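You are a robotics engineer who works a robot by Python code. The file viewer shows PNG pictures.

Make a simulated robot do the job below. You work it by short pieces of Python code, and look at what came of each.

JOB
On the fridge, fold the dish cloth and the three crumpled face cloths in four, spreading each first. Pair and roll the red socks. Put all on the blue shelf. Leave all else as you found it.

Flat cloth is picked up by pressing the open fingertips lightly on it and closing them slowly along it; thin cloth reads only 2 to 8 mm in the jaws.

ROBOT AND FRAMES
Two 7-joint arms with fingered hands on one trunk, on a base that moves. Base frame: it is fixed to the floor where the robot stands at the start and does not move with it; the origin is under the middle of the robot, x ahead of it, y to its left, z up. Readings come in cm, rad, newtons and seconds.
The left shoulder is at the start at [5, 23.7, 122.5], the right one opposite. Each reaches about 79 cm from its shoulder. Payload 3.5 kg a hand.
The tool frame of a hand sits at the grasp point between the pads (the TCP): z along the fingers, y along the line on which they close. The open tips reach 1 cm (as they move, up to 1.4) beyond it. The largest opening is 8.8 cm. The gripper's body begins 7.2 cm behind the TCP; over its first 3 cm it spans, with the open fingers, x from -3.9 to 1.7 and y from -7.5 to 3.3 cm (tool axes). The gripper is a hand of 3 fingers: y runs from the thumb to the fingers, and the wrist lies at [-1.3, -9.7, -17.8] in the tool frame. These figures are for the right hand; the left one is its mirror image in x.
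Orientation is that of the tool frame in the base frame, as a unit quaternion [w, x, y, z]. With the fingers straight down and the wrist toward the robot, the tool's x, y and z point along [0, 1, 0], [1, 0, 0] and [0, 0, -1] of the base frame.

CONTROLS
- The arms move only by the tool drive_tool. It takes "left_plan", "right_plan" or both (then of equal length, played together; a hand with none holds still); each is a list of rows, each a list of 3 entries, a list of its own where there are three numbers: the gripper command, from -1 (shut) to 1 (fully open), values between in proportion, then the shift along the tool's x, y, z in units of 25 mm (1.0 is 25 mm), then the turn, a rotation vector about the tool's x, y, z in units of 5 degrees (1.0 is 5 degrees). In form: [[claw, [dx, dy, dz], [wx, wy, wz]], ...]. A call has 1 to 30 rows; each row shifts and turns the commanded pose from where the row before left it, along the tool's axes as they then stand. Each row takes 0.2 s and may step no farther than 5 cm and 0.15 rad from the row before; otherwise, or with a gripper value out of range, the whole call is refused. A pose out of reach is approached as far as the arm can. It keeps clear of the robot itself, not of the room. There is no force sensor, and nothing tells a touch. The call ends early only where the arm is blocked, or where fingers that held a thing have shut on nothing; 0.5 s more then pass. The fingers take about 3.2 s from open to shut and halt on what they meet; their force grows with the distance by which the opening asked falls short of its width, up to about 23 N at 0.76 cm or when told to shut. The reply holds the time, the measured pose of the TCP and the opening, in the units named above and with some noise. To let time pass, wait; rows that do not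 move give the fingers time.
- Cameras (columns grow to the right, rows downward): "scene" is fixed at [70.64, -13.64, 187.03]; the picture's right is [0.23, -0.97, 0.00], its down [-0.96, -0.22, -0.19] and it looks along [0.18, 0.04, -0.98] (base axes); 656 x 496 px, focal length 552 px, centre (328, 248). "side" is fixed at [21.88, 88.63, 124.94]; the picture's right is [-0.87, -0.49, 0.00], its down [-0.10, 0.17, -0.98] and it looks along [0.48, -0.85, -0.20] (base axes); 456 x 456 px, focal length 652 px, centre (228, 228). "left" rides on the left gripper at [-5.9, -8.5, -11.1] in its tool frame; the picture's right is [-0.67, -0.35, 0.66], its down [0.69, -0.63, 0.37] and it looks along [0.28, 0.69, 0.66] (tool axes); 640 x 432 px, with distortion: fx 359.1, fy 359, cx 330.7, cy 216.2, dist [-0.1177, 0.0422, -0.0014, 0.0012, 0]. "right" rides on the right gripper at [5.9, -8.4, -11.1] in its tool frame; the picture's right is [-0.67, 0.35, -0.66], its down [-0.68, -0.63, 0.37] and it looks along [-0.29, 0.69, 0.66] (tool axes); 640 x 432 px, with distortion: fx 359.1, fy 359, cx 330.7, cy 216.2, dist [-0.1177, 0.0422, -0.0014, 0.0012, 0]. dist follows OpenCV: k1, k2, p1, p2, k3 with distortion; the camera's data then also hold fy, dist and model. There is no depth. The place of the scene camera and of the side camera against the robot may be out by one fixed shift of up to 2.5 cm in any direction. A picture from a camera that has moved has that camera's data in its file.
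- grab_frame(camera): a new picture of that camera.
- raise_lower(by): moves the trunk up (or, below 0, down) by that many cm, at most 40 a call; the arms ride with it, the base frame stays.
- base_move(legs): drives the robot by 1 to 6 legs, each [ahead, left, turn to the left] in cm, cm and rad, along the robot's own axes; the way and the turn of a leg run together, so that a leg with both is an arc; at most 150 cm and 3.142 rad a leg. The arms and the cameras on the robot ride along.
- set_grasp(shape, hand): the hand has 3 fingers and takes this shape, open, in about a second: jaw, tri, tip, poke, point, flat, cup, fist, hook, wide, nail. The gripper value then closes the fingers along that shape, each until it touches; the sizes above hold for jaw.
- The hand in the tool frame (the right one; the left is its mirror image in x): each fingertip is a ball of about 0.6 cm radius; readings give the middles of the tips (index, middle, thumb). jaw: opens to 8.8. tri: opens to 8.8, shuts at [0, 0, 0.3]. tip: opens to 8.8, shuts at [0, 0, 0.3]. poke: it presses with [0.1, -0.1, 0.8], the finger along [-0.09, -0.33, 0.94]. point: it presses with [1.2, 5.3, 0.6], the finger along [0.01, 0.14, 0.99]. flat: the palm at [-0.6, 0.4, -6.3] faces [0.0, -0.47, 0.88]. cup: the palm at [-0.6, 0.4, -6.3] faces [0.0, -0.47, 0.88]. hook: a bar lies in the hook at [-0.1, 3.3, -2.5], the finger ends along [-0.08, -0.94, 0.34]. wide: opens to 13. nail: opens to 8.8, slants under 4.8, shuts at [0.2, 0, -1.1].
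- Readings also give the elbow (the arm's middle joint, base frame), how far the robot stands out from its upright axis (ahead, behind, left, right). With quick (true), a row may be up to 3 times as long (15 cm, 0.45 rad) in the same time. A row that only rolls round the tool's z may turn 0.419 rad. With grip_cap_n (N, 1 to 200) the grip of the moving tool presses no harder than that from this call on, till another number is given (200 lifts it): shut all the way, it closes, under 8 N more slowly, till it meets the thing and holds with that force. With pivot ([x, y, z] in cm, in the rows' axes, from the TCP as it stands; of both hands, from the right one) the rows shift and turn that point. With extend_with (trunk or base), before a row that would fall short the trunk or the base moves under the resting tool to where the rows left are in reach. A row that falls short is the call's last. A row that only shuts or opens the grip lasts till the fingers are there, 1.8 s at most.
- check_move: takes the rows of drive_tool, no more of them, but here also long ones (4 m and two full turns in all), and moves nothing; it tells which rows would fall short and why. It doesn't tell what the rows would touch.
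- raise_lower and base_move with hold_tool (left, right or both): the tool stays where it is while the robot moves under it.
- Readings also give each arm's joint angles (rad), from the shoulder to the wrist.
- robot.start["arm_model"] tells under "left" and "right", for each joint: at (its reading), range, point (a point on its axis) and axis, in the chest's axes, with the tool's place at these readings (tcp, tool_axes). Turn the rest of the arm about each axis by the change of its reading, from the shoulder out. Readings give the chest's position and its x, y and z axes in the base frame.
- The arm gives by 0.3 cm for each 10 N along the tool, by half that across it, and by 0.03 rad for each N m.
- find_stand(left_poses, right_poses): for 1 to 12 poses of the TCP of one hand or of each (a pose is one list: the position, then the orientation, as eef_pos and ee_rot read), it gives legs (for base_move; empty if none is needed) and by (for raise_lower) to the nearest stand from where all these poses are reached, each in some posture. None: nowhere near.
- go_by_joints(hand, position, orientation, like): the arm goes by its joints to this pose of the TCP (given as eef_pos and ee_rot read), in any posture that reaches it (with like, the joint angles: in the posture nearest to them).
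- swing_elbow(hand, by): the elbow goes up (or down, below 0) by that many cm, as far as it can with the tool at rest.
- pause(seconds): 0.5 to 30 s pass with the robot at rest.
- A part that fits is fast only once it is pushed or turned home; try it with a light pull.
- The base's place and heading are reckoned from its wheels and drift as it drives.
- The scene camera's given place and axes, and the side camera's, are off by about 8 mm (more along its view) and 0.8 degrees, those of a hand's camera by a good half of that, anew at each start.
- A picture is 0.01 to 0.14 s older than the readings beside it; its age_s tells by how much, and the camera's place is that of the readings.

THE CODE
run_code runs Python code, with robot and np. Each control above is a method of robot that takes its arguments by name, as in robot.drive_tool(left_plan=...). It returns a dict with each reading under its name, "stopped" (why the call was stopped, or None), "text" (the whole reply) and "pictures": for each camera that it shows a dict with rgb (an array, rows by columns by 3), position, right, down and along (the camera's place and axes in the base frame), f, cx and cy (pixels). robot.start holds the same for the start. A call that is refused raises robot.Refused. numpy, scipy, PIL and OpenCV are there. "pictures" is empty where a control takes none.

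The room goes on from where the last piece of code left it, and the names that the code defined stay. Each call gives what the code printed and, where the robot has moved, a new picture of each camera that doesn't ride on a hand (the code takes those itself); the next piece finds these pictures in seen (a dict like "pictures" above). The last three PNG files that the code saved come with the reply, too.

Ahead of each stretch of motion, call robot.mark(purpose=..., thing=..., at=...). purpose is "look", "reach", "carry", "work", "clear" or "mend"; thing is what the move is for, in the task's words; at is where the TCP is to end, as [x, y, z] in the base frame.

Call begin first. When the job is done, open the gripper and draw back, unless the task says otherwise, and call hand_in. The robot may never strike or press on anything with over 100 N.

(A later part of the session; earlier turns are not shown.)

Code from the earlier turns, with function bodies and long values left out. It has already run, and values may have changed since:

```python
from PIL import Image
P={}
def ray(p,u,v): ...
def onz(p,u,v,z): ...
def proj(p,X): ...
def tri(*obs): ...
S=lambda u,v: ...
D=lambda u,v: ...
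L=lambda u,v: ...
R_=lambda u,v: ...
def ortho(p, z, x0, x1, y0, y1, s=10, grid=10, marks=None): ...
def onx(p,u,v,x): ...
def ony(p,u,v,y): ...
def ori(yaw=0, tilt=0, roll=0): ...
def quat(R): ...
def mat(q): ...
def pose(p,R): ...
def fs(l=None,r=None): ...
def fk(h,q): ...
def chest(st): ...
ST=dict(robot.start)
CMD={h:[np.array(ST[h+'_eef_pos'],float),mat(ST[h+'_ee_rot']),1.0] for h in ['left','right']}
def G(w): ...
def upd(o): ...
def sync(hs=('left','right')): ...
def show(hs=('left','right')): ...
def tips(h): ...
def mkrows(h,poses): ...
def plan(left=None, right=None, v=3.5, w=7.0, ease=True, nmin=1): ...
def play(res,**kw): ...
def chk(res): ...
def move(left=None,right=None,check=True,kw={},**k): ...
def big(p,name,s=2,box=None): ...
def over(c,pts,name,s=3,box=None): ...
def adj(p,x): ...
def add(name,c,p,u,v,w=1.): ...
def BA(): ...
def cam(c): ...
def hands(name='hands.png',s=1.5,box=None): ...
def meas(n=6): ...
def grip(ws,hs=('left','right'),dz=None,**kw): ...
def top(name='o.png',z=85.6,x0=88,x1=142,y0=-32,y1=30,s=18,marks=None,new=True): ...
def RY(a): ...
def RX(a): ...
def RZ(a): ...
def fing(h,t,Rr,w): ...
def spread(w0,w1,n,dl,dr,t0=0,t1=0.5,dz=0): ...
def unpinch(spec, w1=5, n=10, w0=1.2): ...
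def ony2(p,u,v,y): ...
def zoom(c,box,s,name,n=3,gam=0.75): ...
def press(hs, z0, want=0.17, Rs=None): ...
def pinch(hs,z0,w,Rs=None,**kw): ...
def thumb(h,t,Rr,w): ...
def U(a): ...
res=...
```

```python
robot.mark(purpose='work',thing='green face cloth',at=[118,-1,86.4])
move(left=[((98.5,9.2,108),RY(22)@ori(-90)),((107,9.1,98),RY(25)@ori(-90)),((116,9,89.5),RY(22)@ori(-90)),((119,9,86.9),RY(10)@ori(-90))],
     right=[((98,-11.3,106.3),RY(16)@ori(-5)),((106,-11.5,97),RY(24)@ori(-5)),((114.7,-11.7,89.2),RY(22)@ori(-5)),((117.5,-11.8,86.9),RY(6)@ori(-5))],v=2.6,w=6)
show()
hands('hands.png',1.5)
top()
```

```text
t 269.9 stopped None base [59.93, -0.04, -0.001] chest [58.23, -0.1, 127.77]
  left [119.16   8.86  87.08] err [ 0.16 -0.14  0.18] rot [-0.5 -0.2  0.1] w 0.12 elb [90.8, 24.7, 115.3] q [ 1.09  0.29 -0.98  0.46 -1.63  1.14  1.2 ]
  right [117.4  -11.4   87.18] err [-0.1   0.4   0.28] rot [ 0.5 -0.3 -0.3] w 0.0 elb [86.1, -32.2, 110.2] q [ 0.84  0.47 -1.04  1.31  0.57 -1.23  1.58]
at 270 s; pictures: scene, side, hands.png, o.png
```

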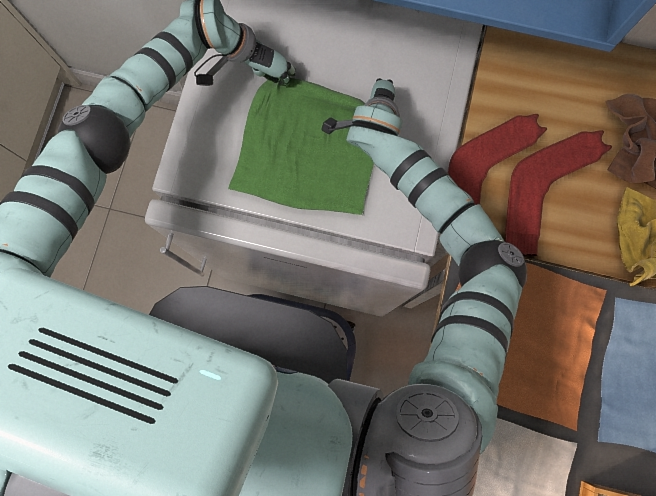

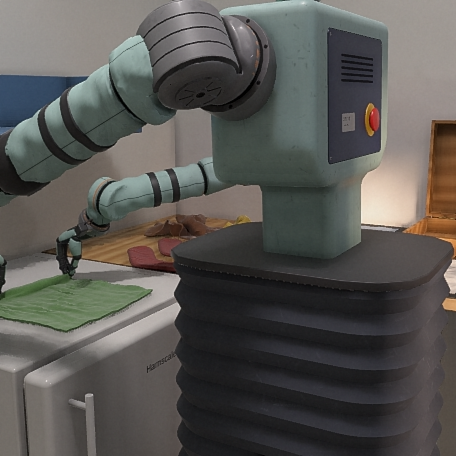

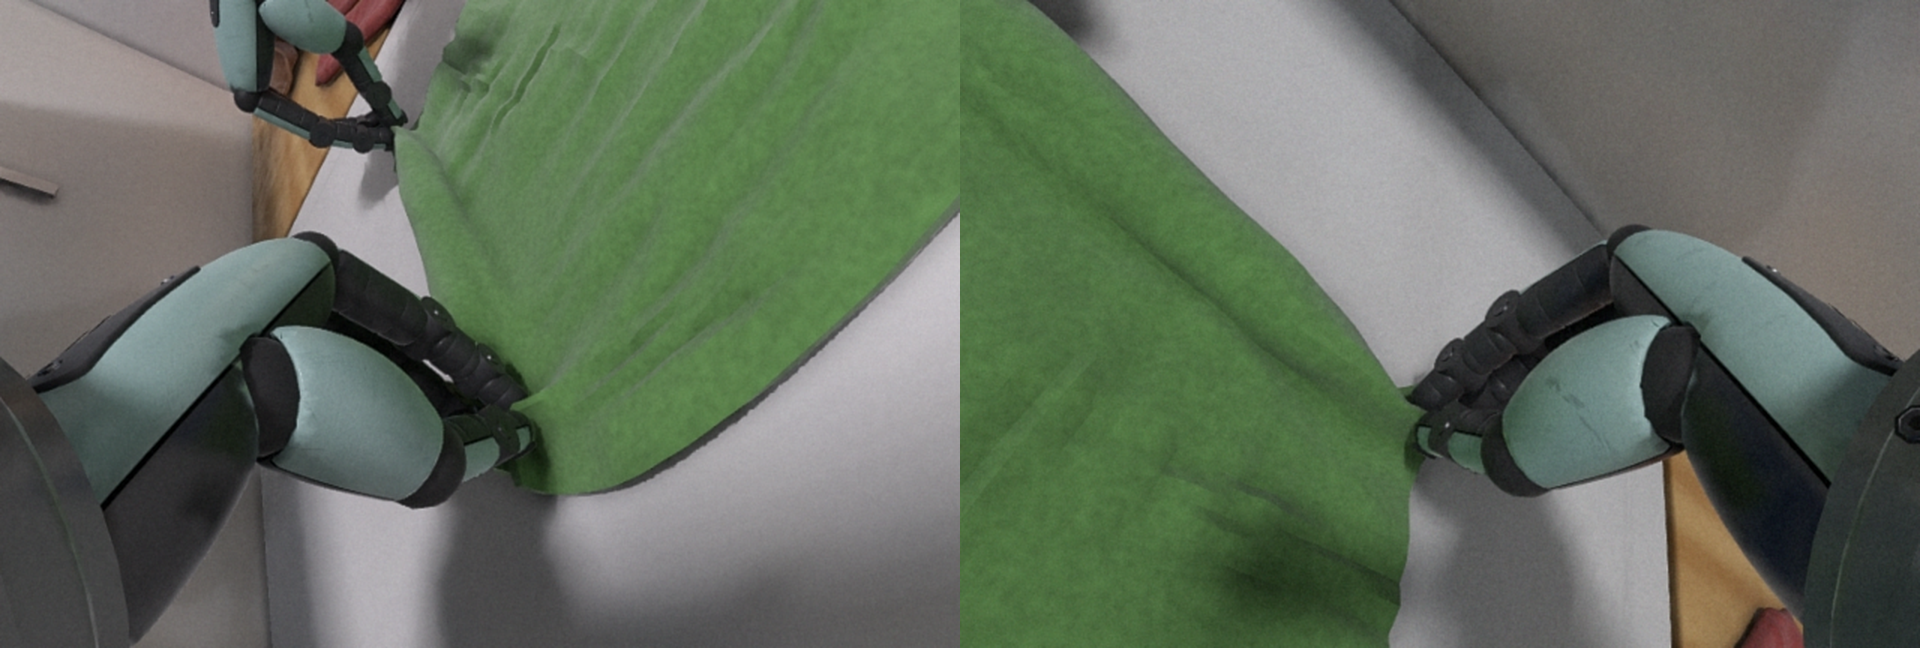

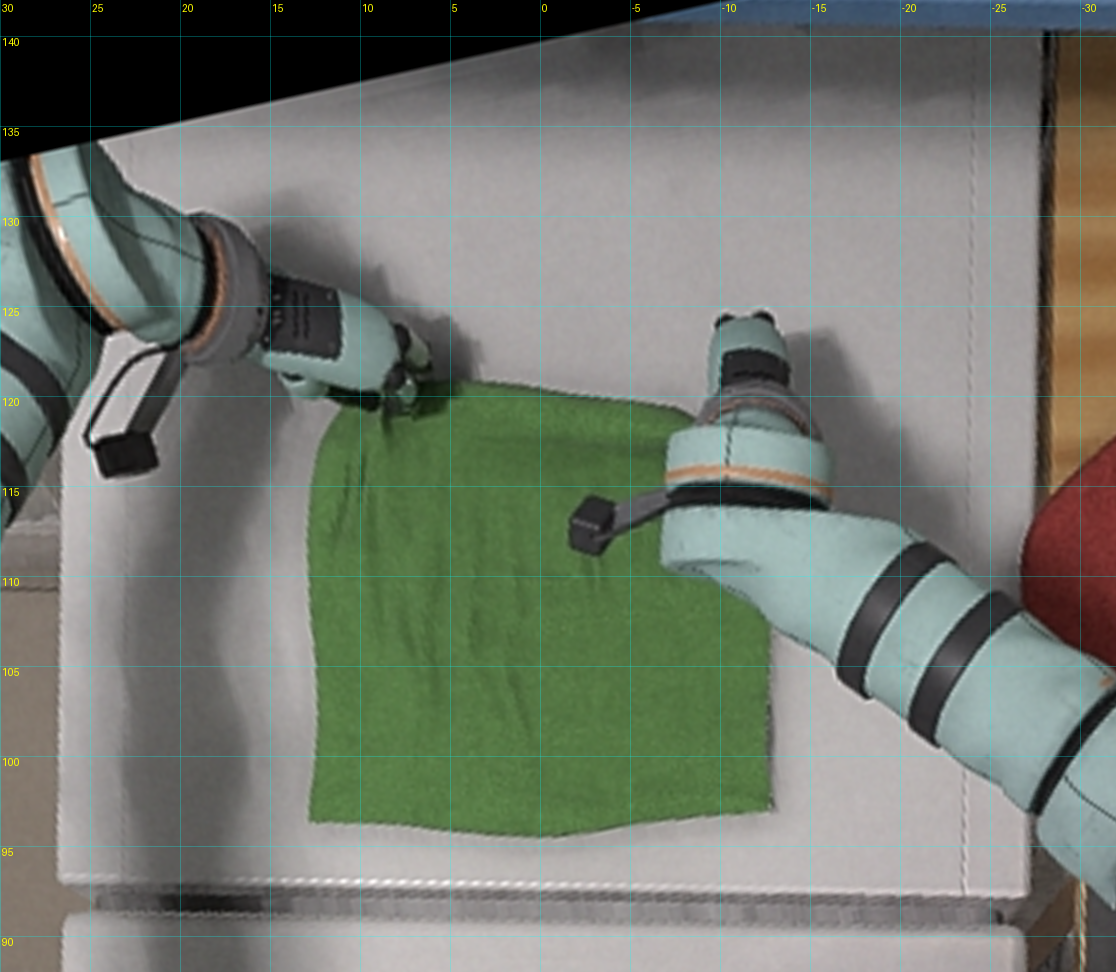

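```python
robot.mark(purpose='clear',thing='green face cloth',at=[118,-1,90])
move(left=[((119.1,9.0,86.2),RY(9)@ori(-90,1))],right=[((117.8,-11.8,86.05),ori(-5,1))],v=1,w=4,ease=False)
unpinch({'left':(86.0,(0.1,1.0,0)),'right':(85.85,(1.0,-0.1,0))},w1=3.8,n=6)
show()
res=plan(left=[((118.8,10,88.5),None),((113,11,91),ori(-55,1)),((108.5,10.3,90),ori(-10,1))],right=[((118.6,-11.9,88.5),None),((113,-12,91),ori(0,1)),((108.5,-10.5,90),ori(0,1))],v=3,w=7)
print(chk(res))
hands('hands.png',1.5)
```

```text
left hand would fall short: row 2 (row 2: the arm is stretched; short by 0.3 cm and 0.017 rad; the last pose is in reach with the trunk moved by -10.0 cm; with extend_with the robot looks for a place from which the rows are in reach)
left fingertips at the last pose, as now bent (base frame): [[118.8, 8.2, 85.9], [120.2, 8.7, 86.3], [119.1, 9.3, 86.2]]
right fingertips at the last pose, as now bent (base frame): [[118.4, -11.2, 86.0], [117.6, -12.6, 86.2], [117.4, -11.8, 86.0]]
Traceback (most recent call last):
  File "code71", line 2, in <module>
    move(left=[((119.1,9.0,86.2),RY(9)@ori(-90,1))],right=[((117.8,-11.8,86.05),ori(-5,1))],v=1,w=4,ease=False)
    ~~~~^^^^^^^^^^^^^^^^^^^^^^^^^^^^^^^^^^^^^^^^^^^^^^^^^^^^^^^^^^^^^^^^^^^^^^^^^^^^^^^^^^^^^^^^^^^^^^^^^^^^^^^
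  File "code6", line 69, in move
    if check and not chk(res): raise RuntimeError('would fall short')
                               ^^^^^^^^^^^^^^^^^^^^^^^^^^^^^^^^^^^^^^
RuntimeError: would fall short
at 270 s; pictures: scene, side
```

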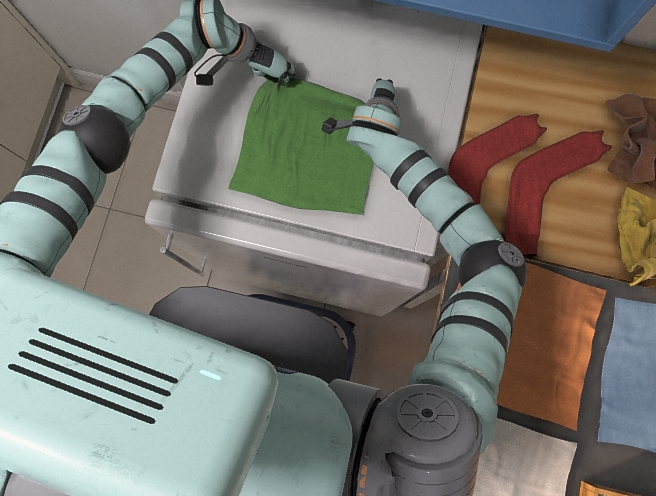

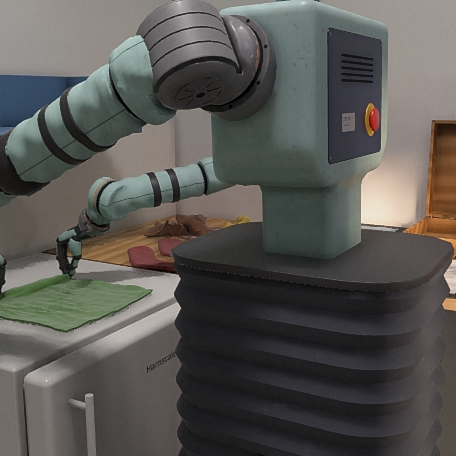

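```python
move(left=[((119.0,9.0,86.3),RY(15)@ori(-90,1))],right=[((117.8,-11.8,86.05),ori(-5,1))],v=1,w=4,ease=False)
unpinch({'left':(86.1,(0.0,1.0,0)),'right':(85.85,(1.0,-0.1,0))},w1=3.8,n=6)
show()
res=plan(left=[((118.8,10,88.5),None),((113,11,91),ori(-55,1)),((108.5,10.3,90),ori(-10,1))],right=[((118.6,-11.9,88.5),None),((113,-12,91),ori(0,1)),((108.5,-10.5,90),ori(0,1))],v=3,w=7)
print(chk(res))
hands('hands.png',1.5)
```

```text
t 273.3 stopped None base [59.94, -0.04, -0.001] chest [58.12, -0.02, 127.78]
  left [119.21  10.13  86.34] err [0.21 0.13 0.24] rot [-0.1 -0.4  0.1] w 4.12 elb [89.7, 27.8, 113.8] q [ 1.01  0.38 -0.96  0.63 -1.64  1.03  1.24]
  right [118.8  -11.71  86.14] err [0.   0.19 0.29] rot [ 0.  -0.1  0.1] w 4.16 elb [87.4, -30.3, 111.2] q [ 0.9   0.42 -1.04  1.13  0.7  -1.17  1.44]
True
at 273 s; pictures: scene, side, hands.png
```

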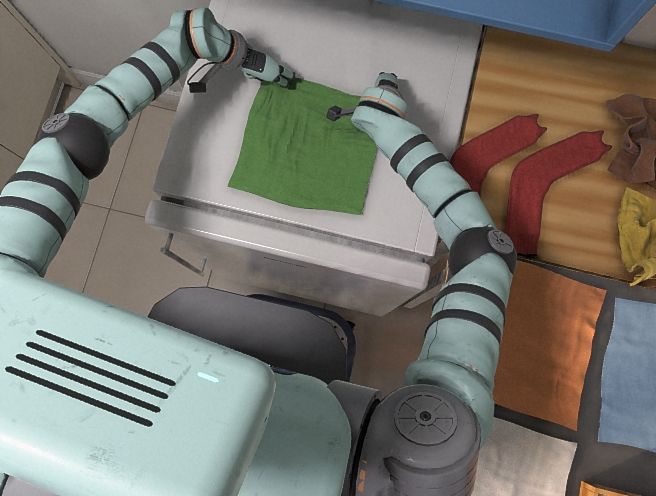

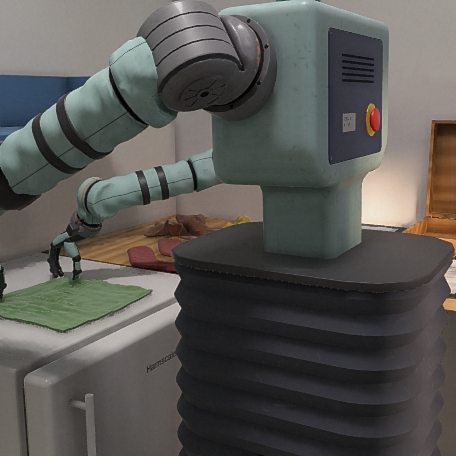

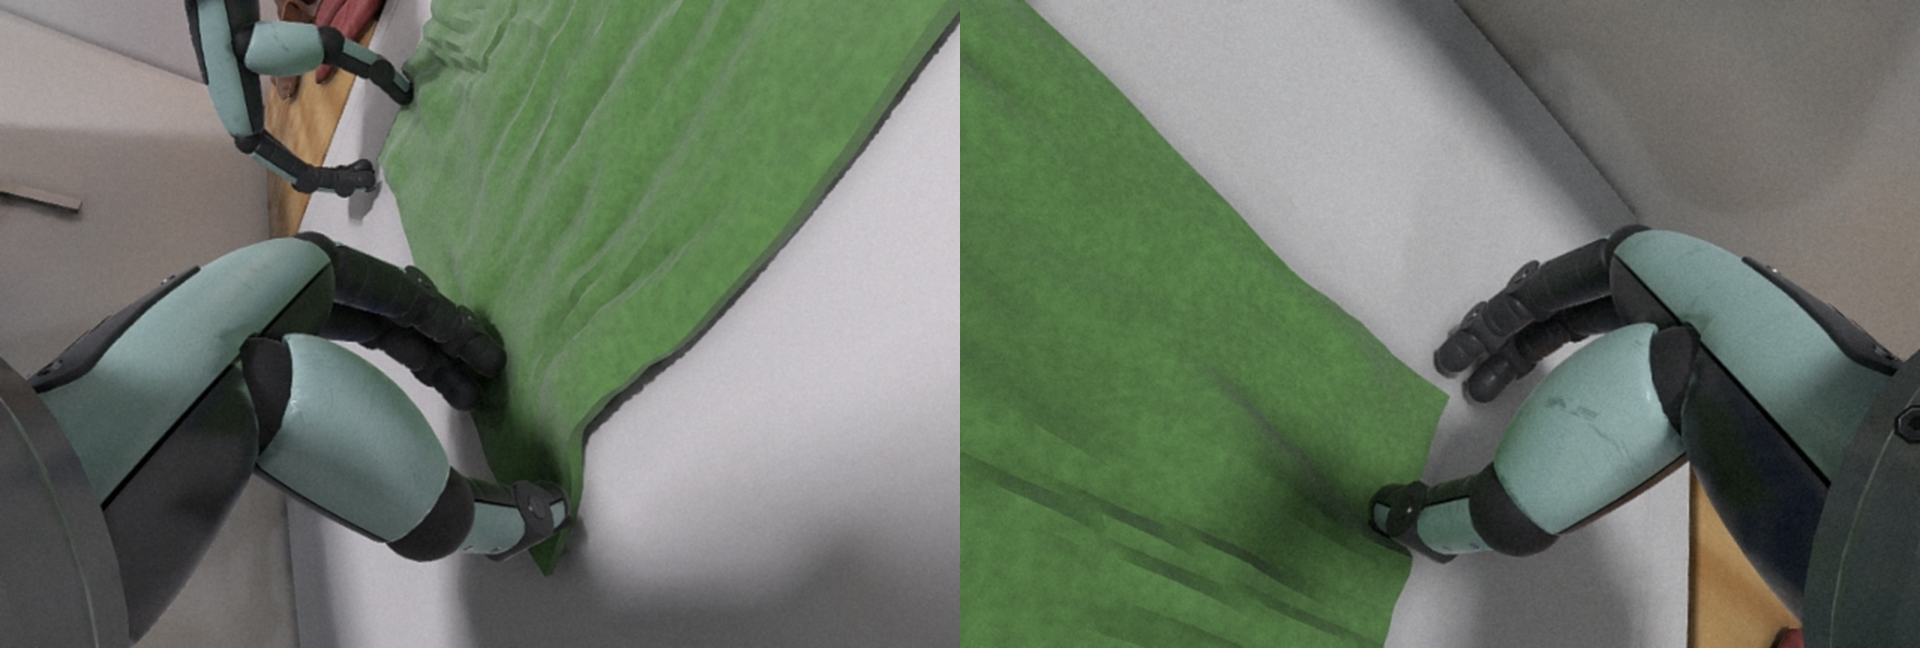

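```python
robot.mark(purpose='reach',thing='green face cloth',at=[108.5,0,89])
move(left=[((118.8,10,88.5),None),((113,11,91),ori(-50,1)),((108.5,10.3,89),ori(0,1))],right=[((118.6,-11.9,88.5),None),((113,-12,91),ori(0,1)),((108.5,-10.5,89),ori(0,1))],v=3,w=7)
show()
hands('hands.png',1.5); top()
```

```text
t 278.3 stopped None base [59.94, -0.04, -0.001] chest [58.19, -0.07, 127.78]
  left [108.57  10.36  89.04] err [0.07 0.06 0.04] rot [ 0.   0.  -0.2] w 3.8 elb [92.9, 31.7, 126.8] q [ 1.47  0.63 -2.01  1.72  0.83 -1.09  2.32]
  right [108.53 -10.55  89.17] err [ 0.03 -0.05  0.17] rot [-0.1 -0.1 -0.3] w 3.86 elb [83.6, -36.3, 109.7] q [ 0.74  0.6  -1.05  1.72  0.73 -1.51  1.67]
at 278 s; pictures: scene, side, hands.png, o.png
```

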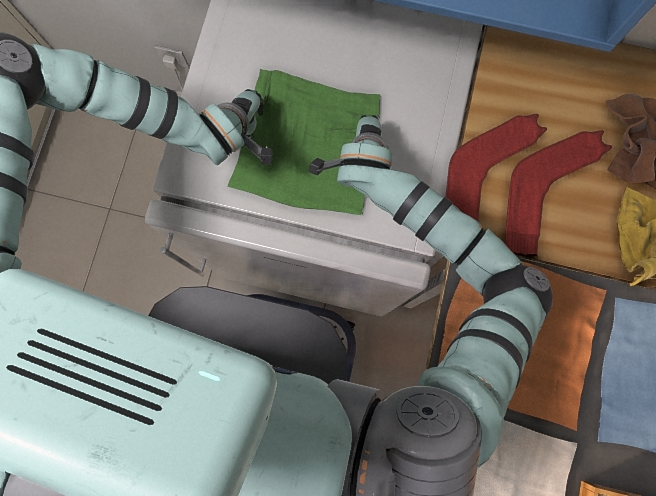

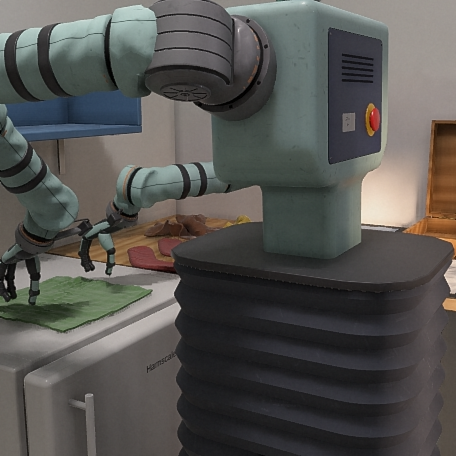

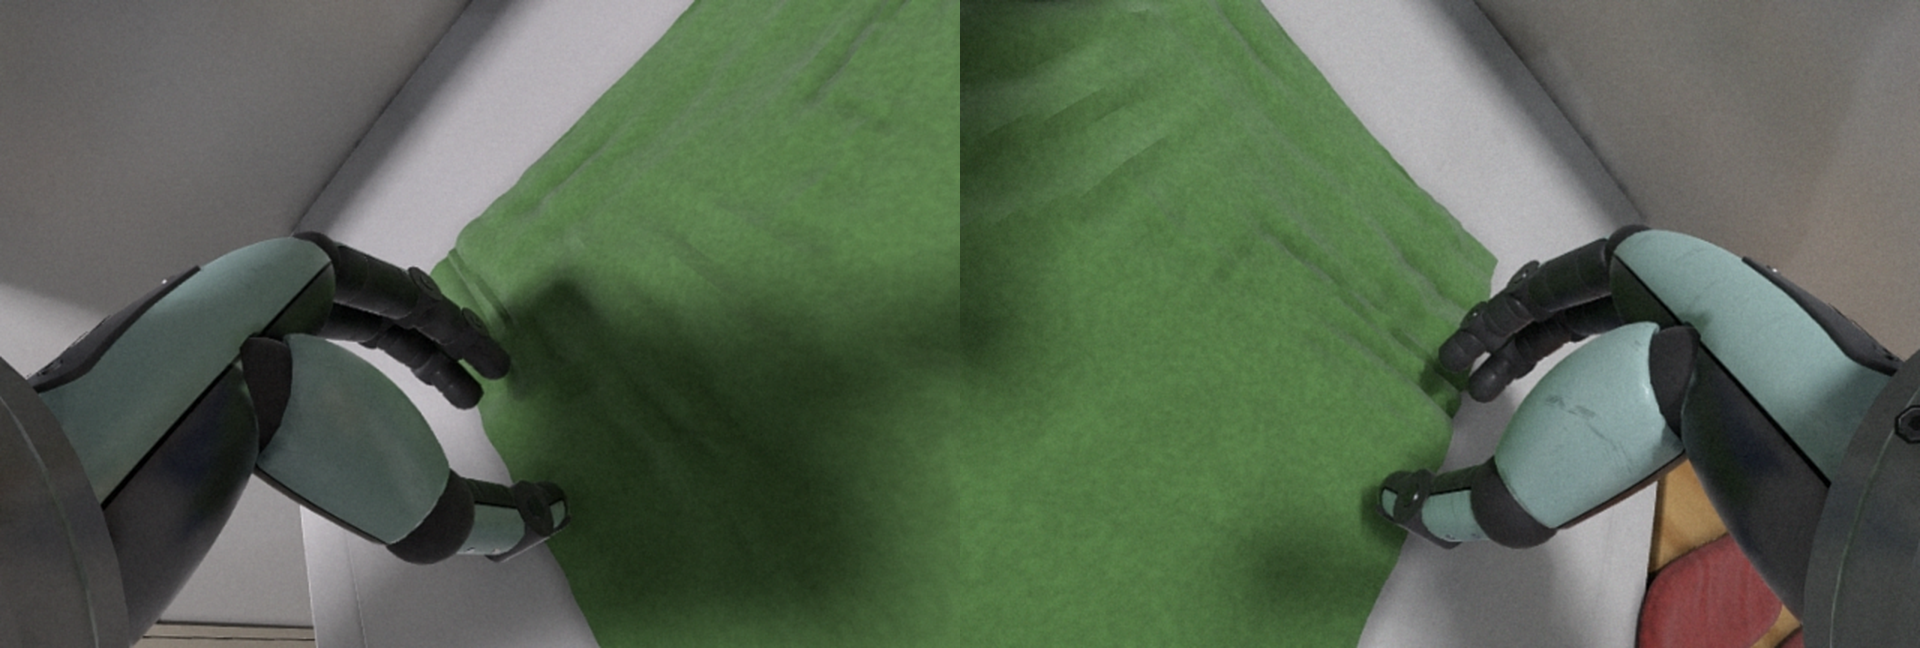

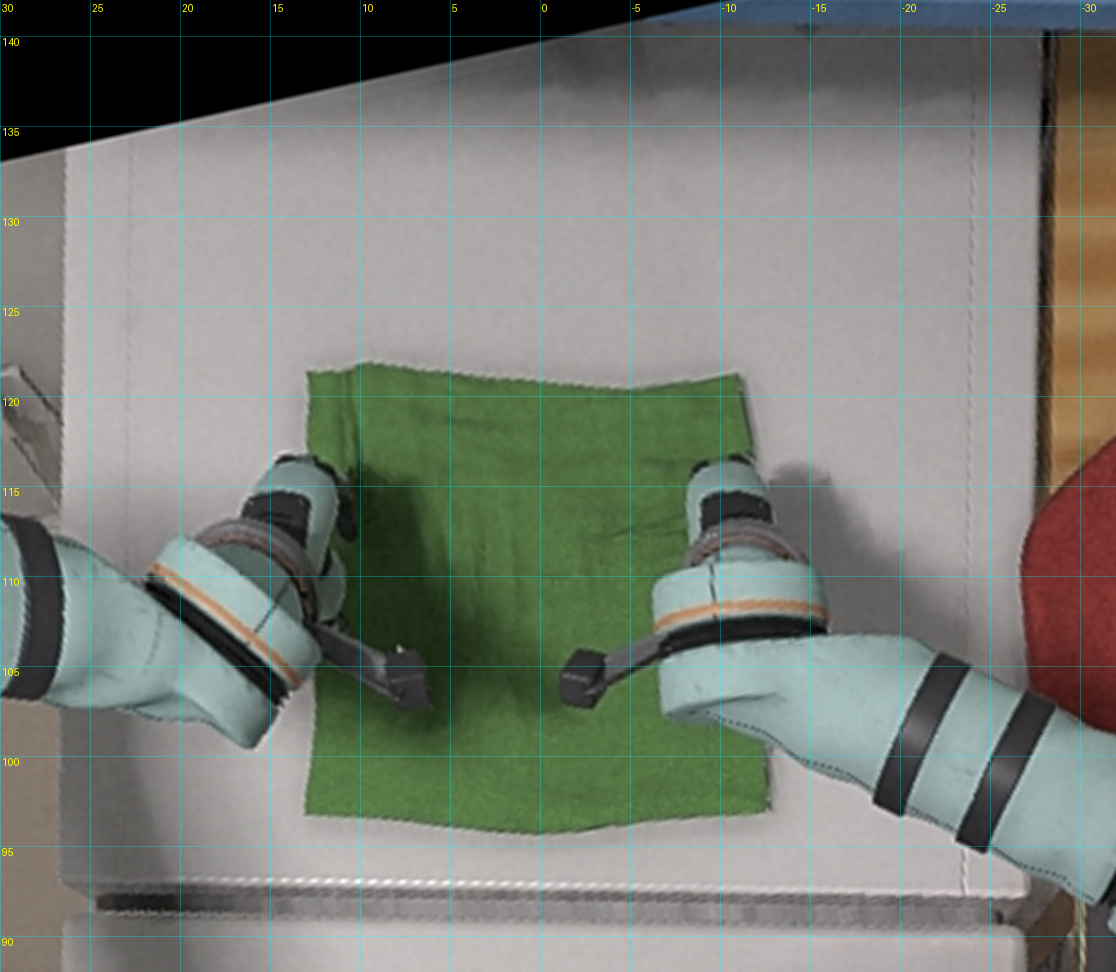

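```python
ims=[np.array(ortho(P[c],85.45,92,126,-17,17,18,grid=5)) for c in ['left','right','scene']]
Image.fromarray(np.hstack(ims)).save('o.png')
```

```text
at 278 s; pictures: o.png
```

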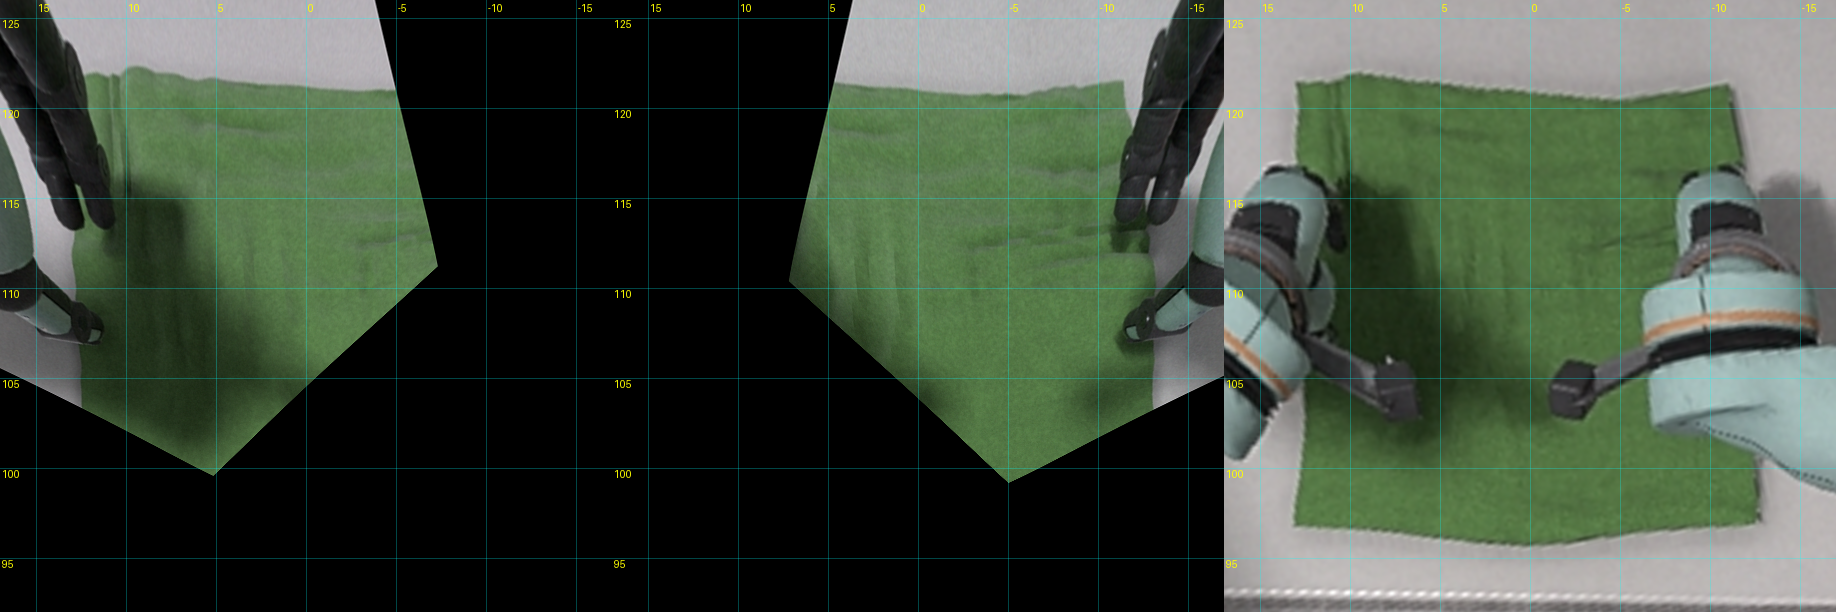

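```python
move(left=[((109.3,10.0,86.9),ori(0,1))],right=[((109.25,-10.3,86.8),ori(0,1))],v=1.5)
pinch(['left','right'],{'left':86.1,'right':85.98},3.8)
hands('hands.png',1.5)
```

```text
press {'left': (86.33, np.float64(0.23)), 'right': (86.19, np.float64(0.21))}
  tips left [[111.88, 9.58, 86.06], [111.81, 11.03, 86.09], [106.71, 10.06, 85.97]]
  tips right [[111.77, -9.83, 85.94], [111.8, -11.2, 85.99], [106.71, -10.32, 85.95]]
t 284.4 stopped None base [59.94, -0.04, -0.001] chest [58.1, -0.07, 127.78]
  left [109.36  10.1   86.25] err [0.06 0.1  0.24] rot [ 0.  -0.1 -0.3] w 1.12 elb [92.8, 30.8, 124.3] q [ 1.4   0.58 -2.01  1.6   0.78 -1.05  2.29]
  right [109.25 -10.31  86.13] err [ 0.   -0.01  0.32] rot [ 0.  -0.1 -0.3] w 1.06 elb [83.5, -35.2, 108.8] q [ 0.73  0.55 -1.08  1.6   0.65 -1.4   1.63]
   [[-0.41, 1.1, 0.26], [0.94, 1.04, 0.27], [-0.08, -0.36, -0.07]]
   [[0.41, 1.06, 0.24], [-0.94, 0.86, 0.09], [-0.11, -0.5, 0.0]]
at 285 s; pictures: scene, side, hands.png
```

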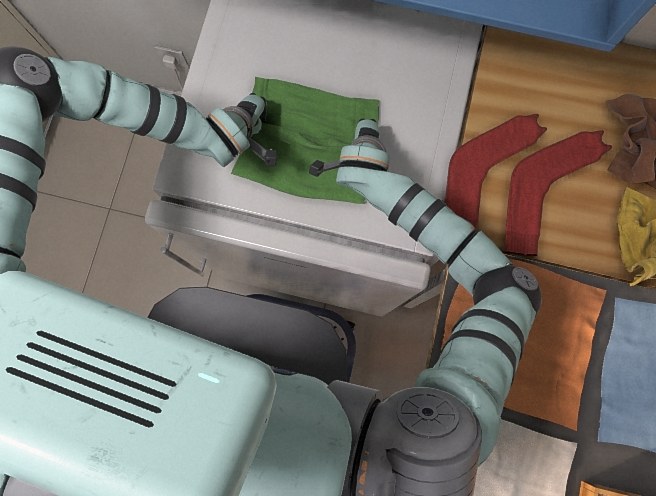

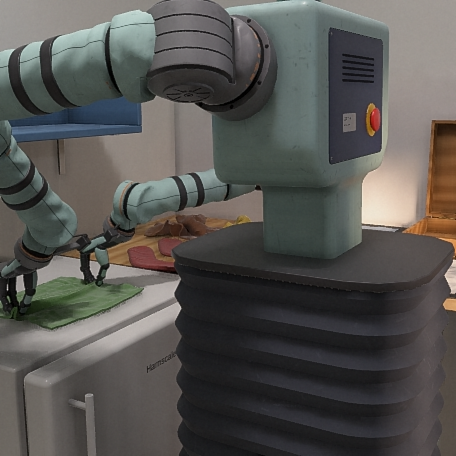

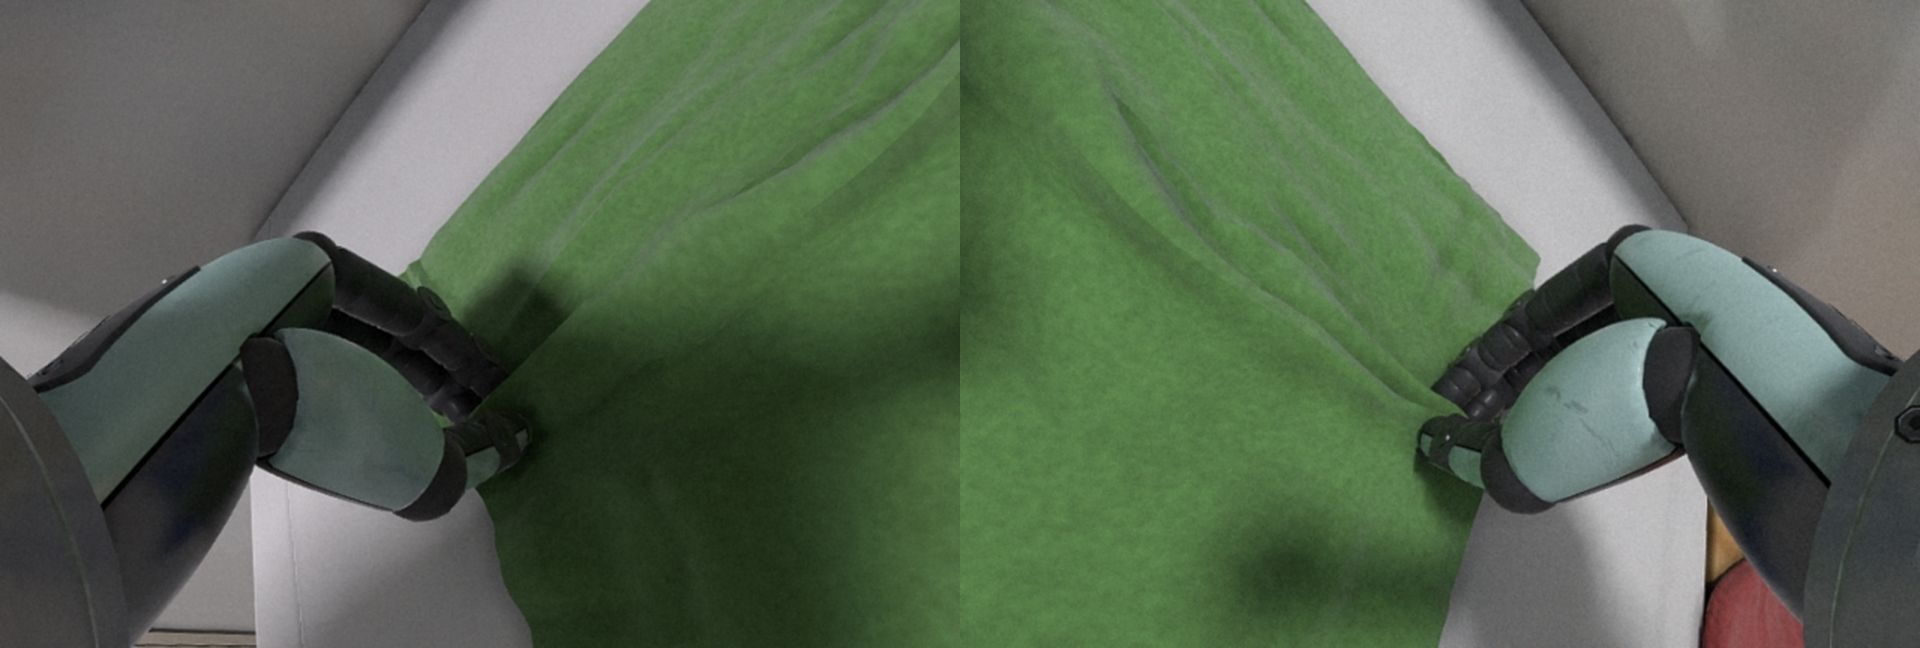

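```python
robot.mark(purpose='work',thing='green face cloth',at=[114,2,100.3])
move(left=[((109.35,10.0,88),None),((111.5,11,95),ori(0,6)),((114,12.5,100.3),ori(0,12))],
     right=[((109.25,-10.3,88),None),((111.5,-9.4,95),ori(0,6)),((114,-7.9,100.2),ori(0,12))],v=2.0,w=5)
show()
hands('hands.png',1.5); zoom('side',(0,180,200,340),5,'s.png')
```

```text
t 287.2 stopped None base [59.94, -0.04, -0.001] chest [58.22, -0.04, 127.75]
  left [113.98  12.65 100.45] err [-0.02  0.15  0.15] rot [ 0.   0.2 -0.1] w 0.84 elb [91.7, 34.8, 133.8] q [ 1.66  0.81 -1.98  1.84  0.83 -1.13  2.29]
  right [114.01  -7.9  100.43] err [ 0.01 -0.    0.23] rot [ 0.1 -0.1  0.2] w 0.48 elb [87.2, -34.6, 113.21] q [ 0.9   0.57 -0.96  1.76  0.75 -1.65  1.69]
at 288 s; pictures: scene, side, hands.png, s.png
```

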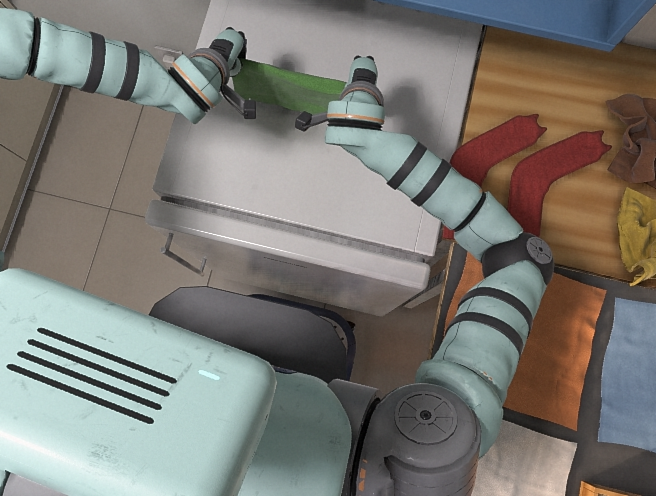

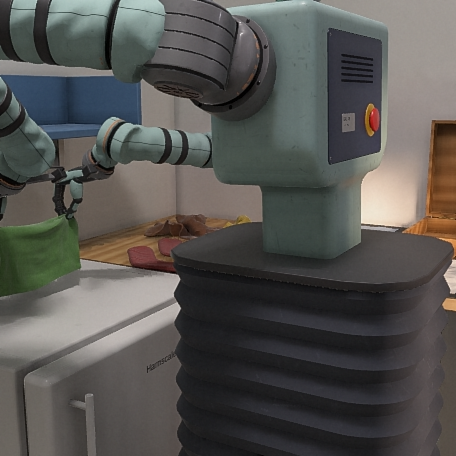

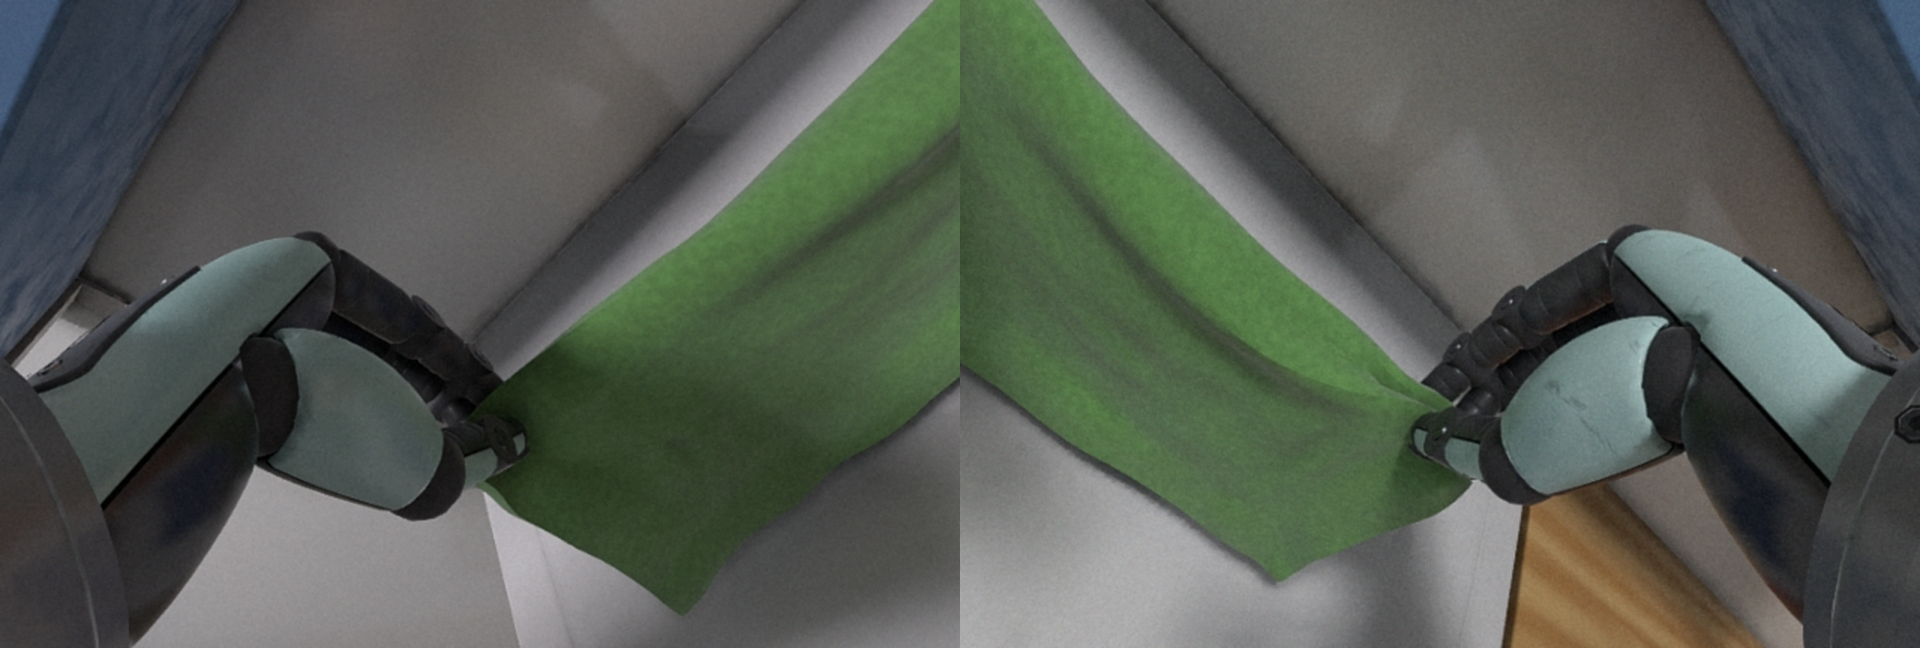

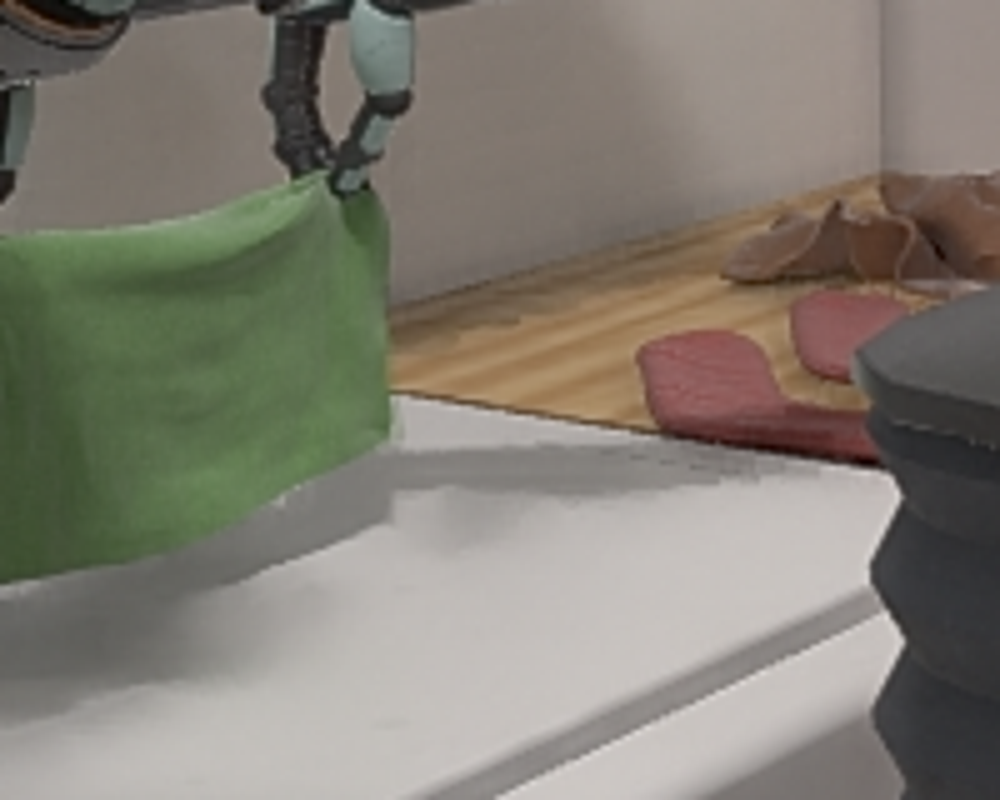

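```python
robot.mark(purpose='work',thing='green face cloth',at=[102.5,4,86.8])
def both(keys,yl,yr,g=None):
    return dict(left=[((x,yl+dy,z),ori(0,t),g) for x,dy,z,t in keys],right=[((x,yr+dy,z-0.1),ori(0,t),g) for x,dy,z,t in keys])
move(**both([(112.3,1,97.3,18),(108,2,92.3,27),(103.7,2,88.2,34),(102.5,2,86.9,35)],12.5,-7.9),v=1.8,w=5)
show()
hands('hands.png',1.5); top()
```

```text
t 291.3 stopped None base [59.94, -0.04, -0.001] chest [58.06, -0.01, 127.79]
  left [102.52  14.65  86.93] err [0.02 0.15 0.03] rot [ 0.1 -0.3 -0.2] w 0.68 elb [83.4, 39.7, 112.2] q [ 0.83  0.75 -1.76  1.88 -0.03 -1.75  2.62]
  right [102.54  -5.86  86.92] err [0.04 0.04 0.12] rot [0.2 0.  0.2] w 0.32 elb [77.4, -34.1, 103.6] q [ 0.51  0.48 -1.34  1.75 -0.25 -1.59  2.16]
at 291 s; pictures: scene, side, hands.png, o.png
```

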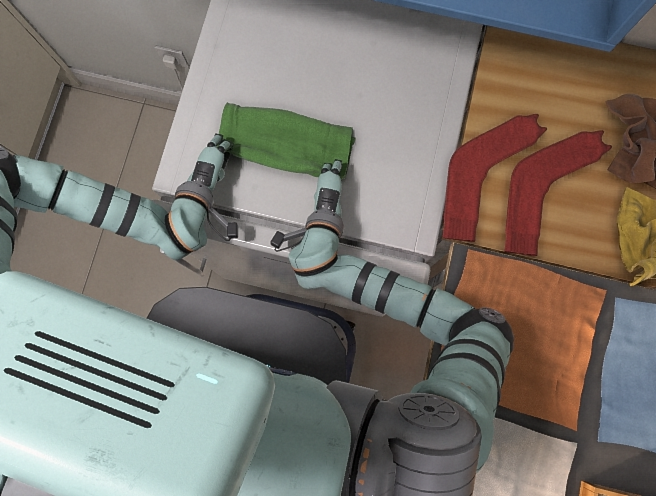

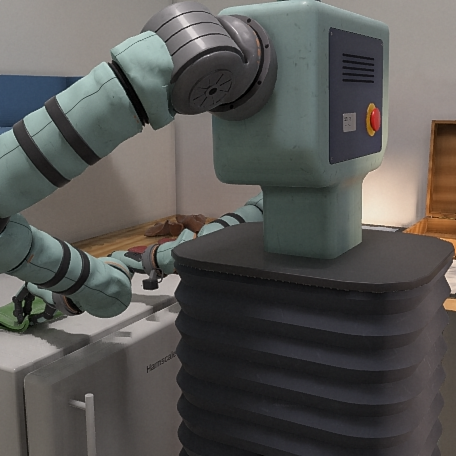

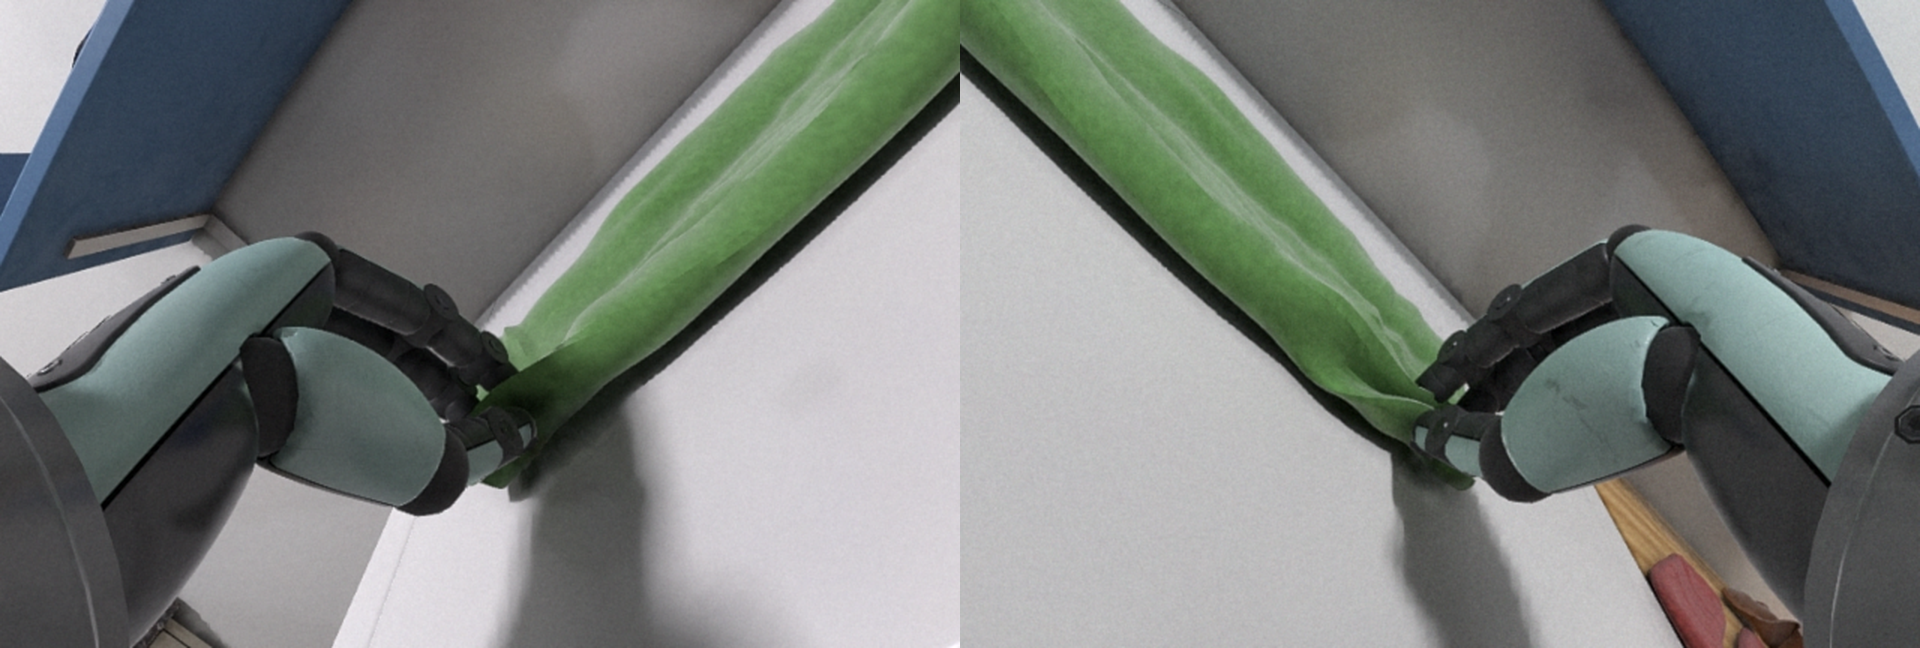

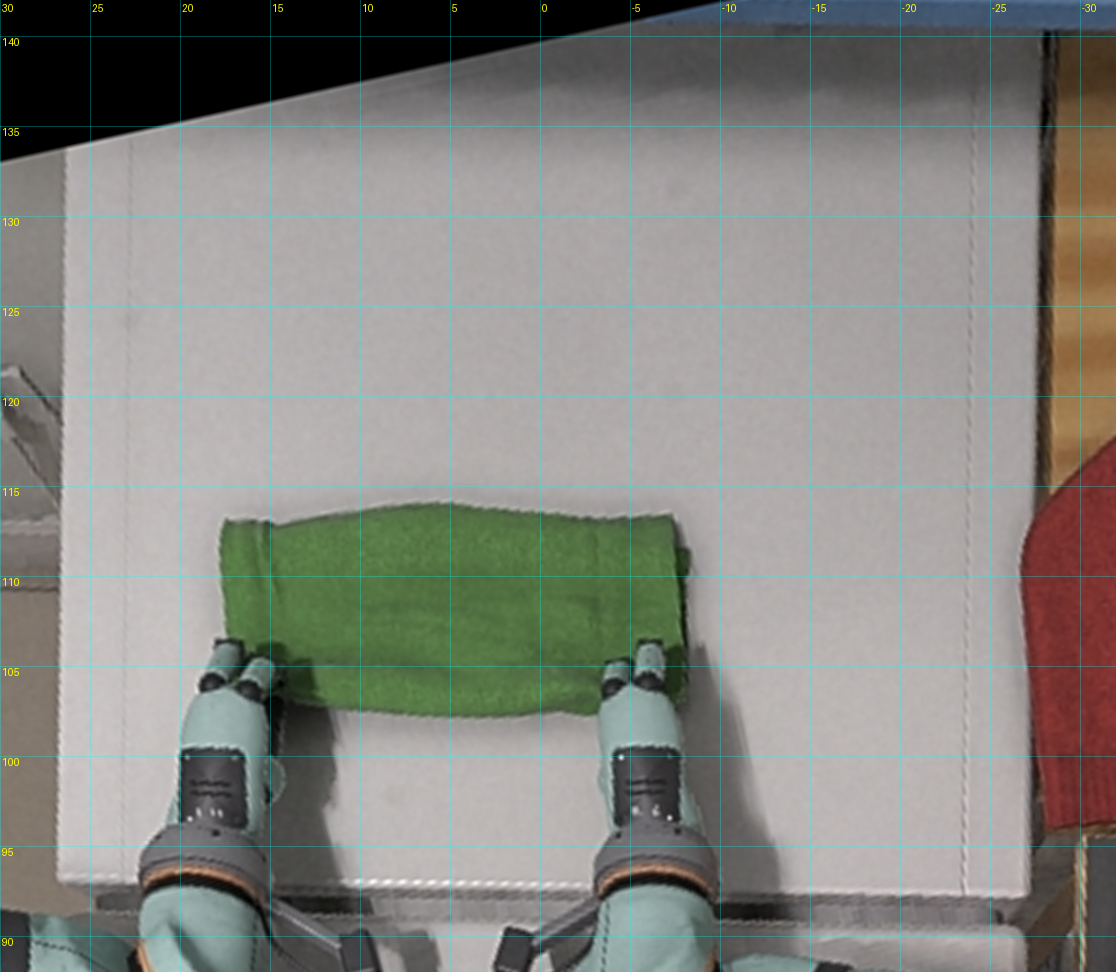

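```python
robot.mark(purpose='clear',thing='green face cloth',at=[99,4,90])
res={}
for h in ['left','right']:
    p,Rr,g=CMD[h]
    res[h]=[(p+np.array([-0.1,0,0.15]),Rr,G(1.6)),(p+np.array([-0.3,0,0.4]),Rr,G(2.2)),(p+np.array([-1.0,0,0.5]),Rr,G(2.2)),(p+np.array([-2.2,0,0.7]),ori(0,32),G(2.2)),(p+np.array([-3.2,0,1.6]),ori(0,26),G(2.2)),(p+np.array([-3.6,0,3.0]),ori(0,20),G(2.2))]
print(chk(res)); play(res)
show()
hands('hands.png',1.5); top(); zoom('side',(0,240,160,360),6,'s.png')
```

```text
True
t 293.1 stopped None base [59.94, -0.04, -0.001] chest [58.09, -0.02, 127.7]
  left [98.91 14.63 89.91] err [0.01 0.13 0.01] rot [ 0.  -0.4 -0.2] w 2.36 elb [83.8, 42.0, 115.4] q [ 0.89  0.87 -1.69  2.15  0.3  -1.75  2.46]
  right [98.98 -5.87 89.9 ] err [0.08 0.03 0.1 ] rot [ 0.1 -0.3  0.2] w 2.34 elb [76.5, -35.1, 103.4] q [ 0.47  0.5  -1.19  2.01  0.14 -1.75  1.93]
at 293 s; pictures: scene, side, hands.png, o.png, s.png
```

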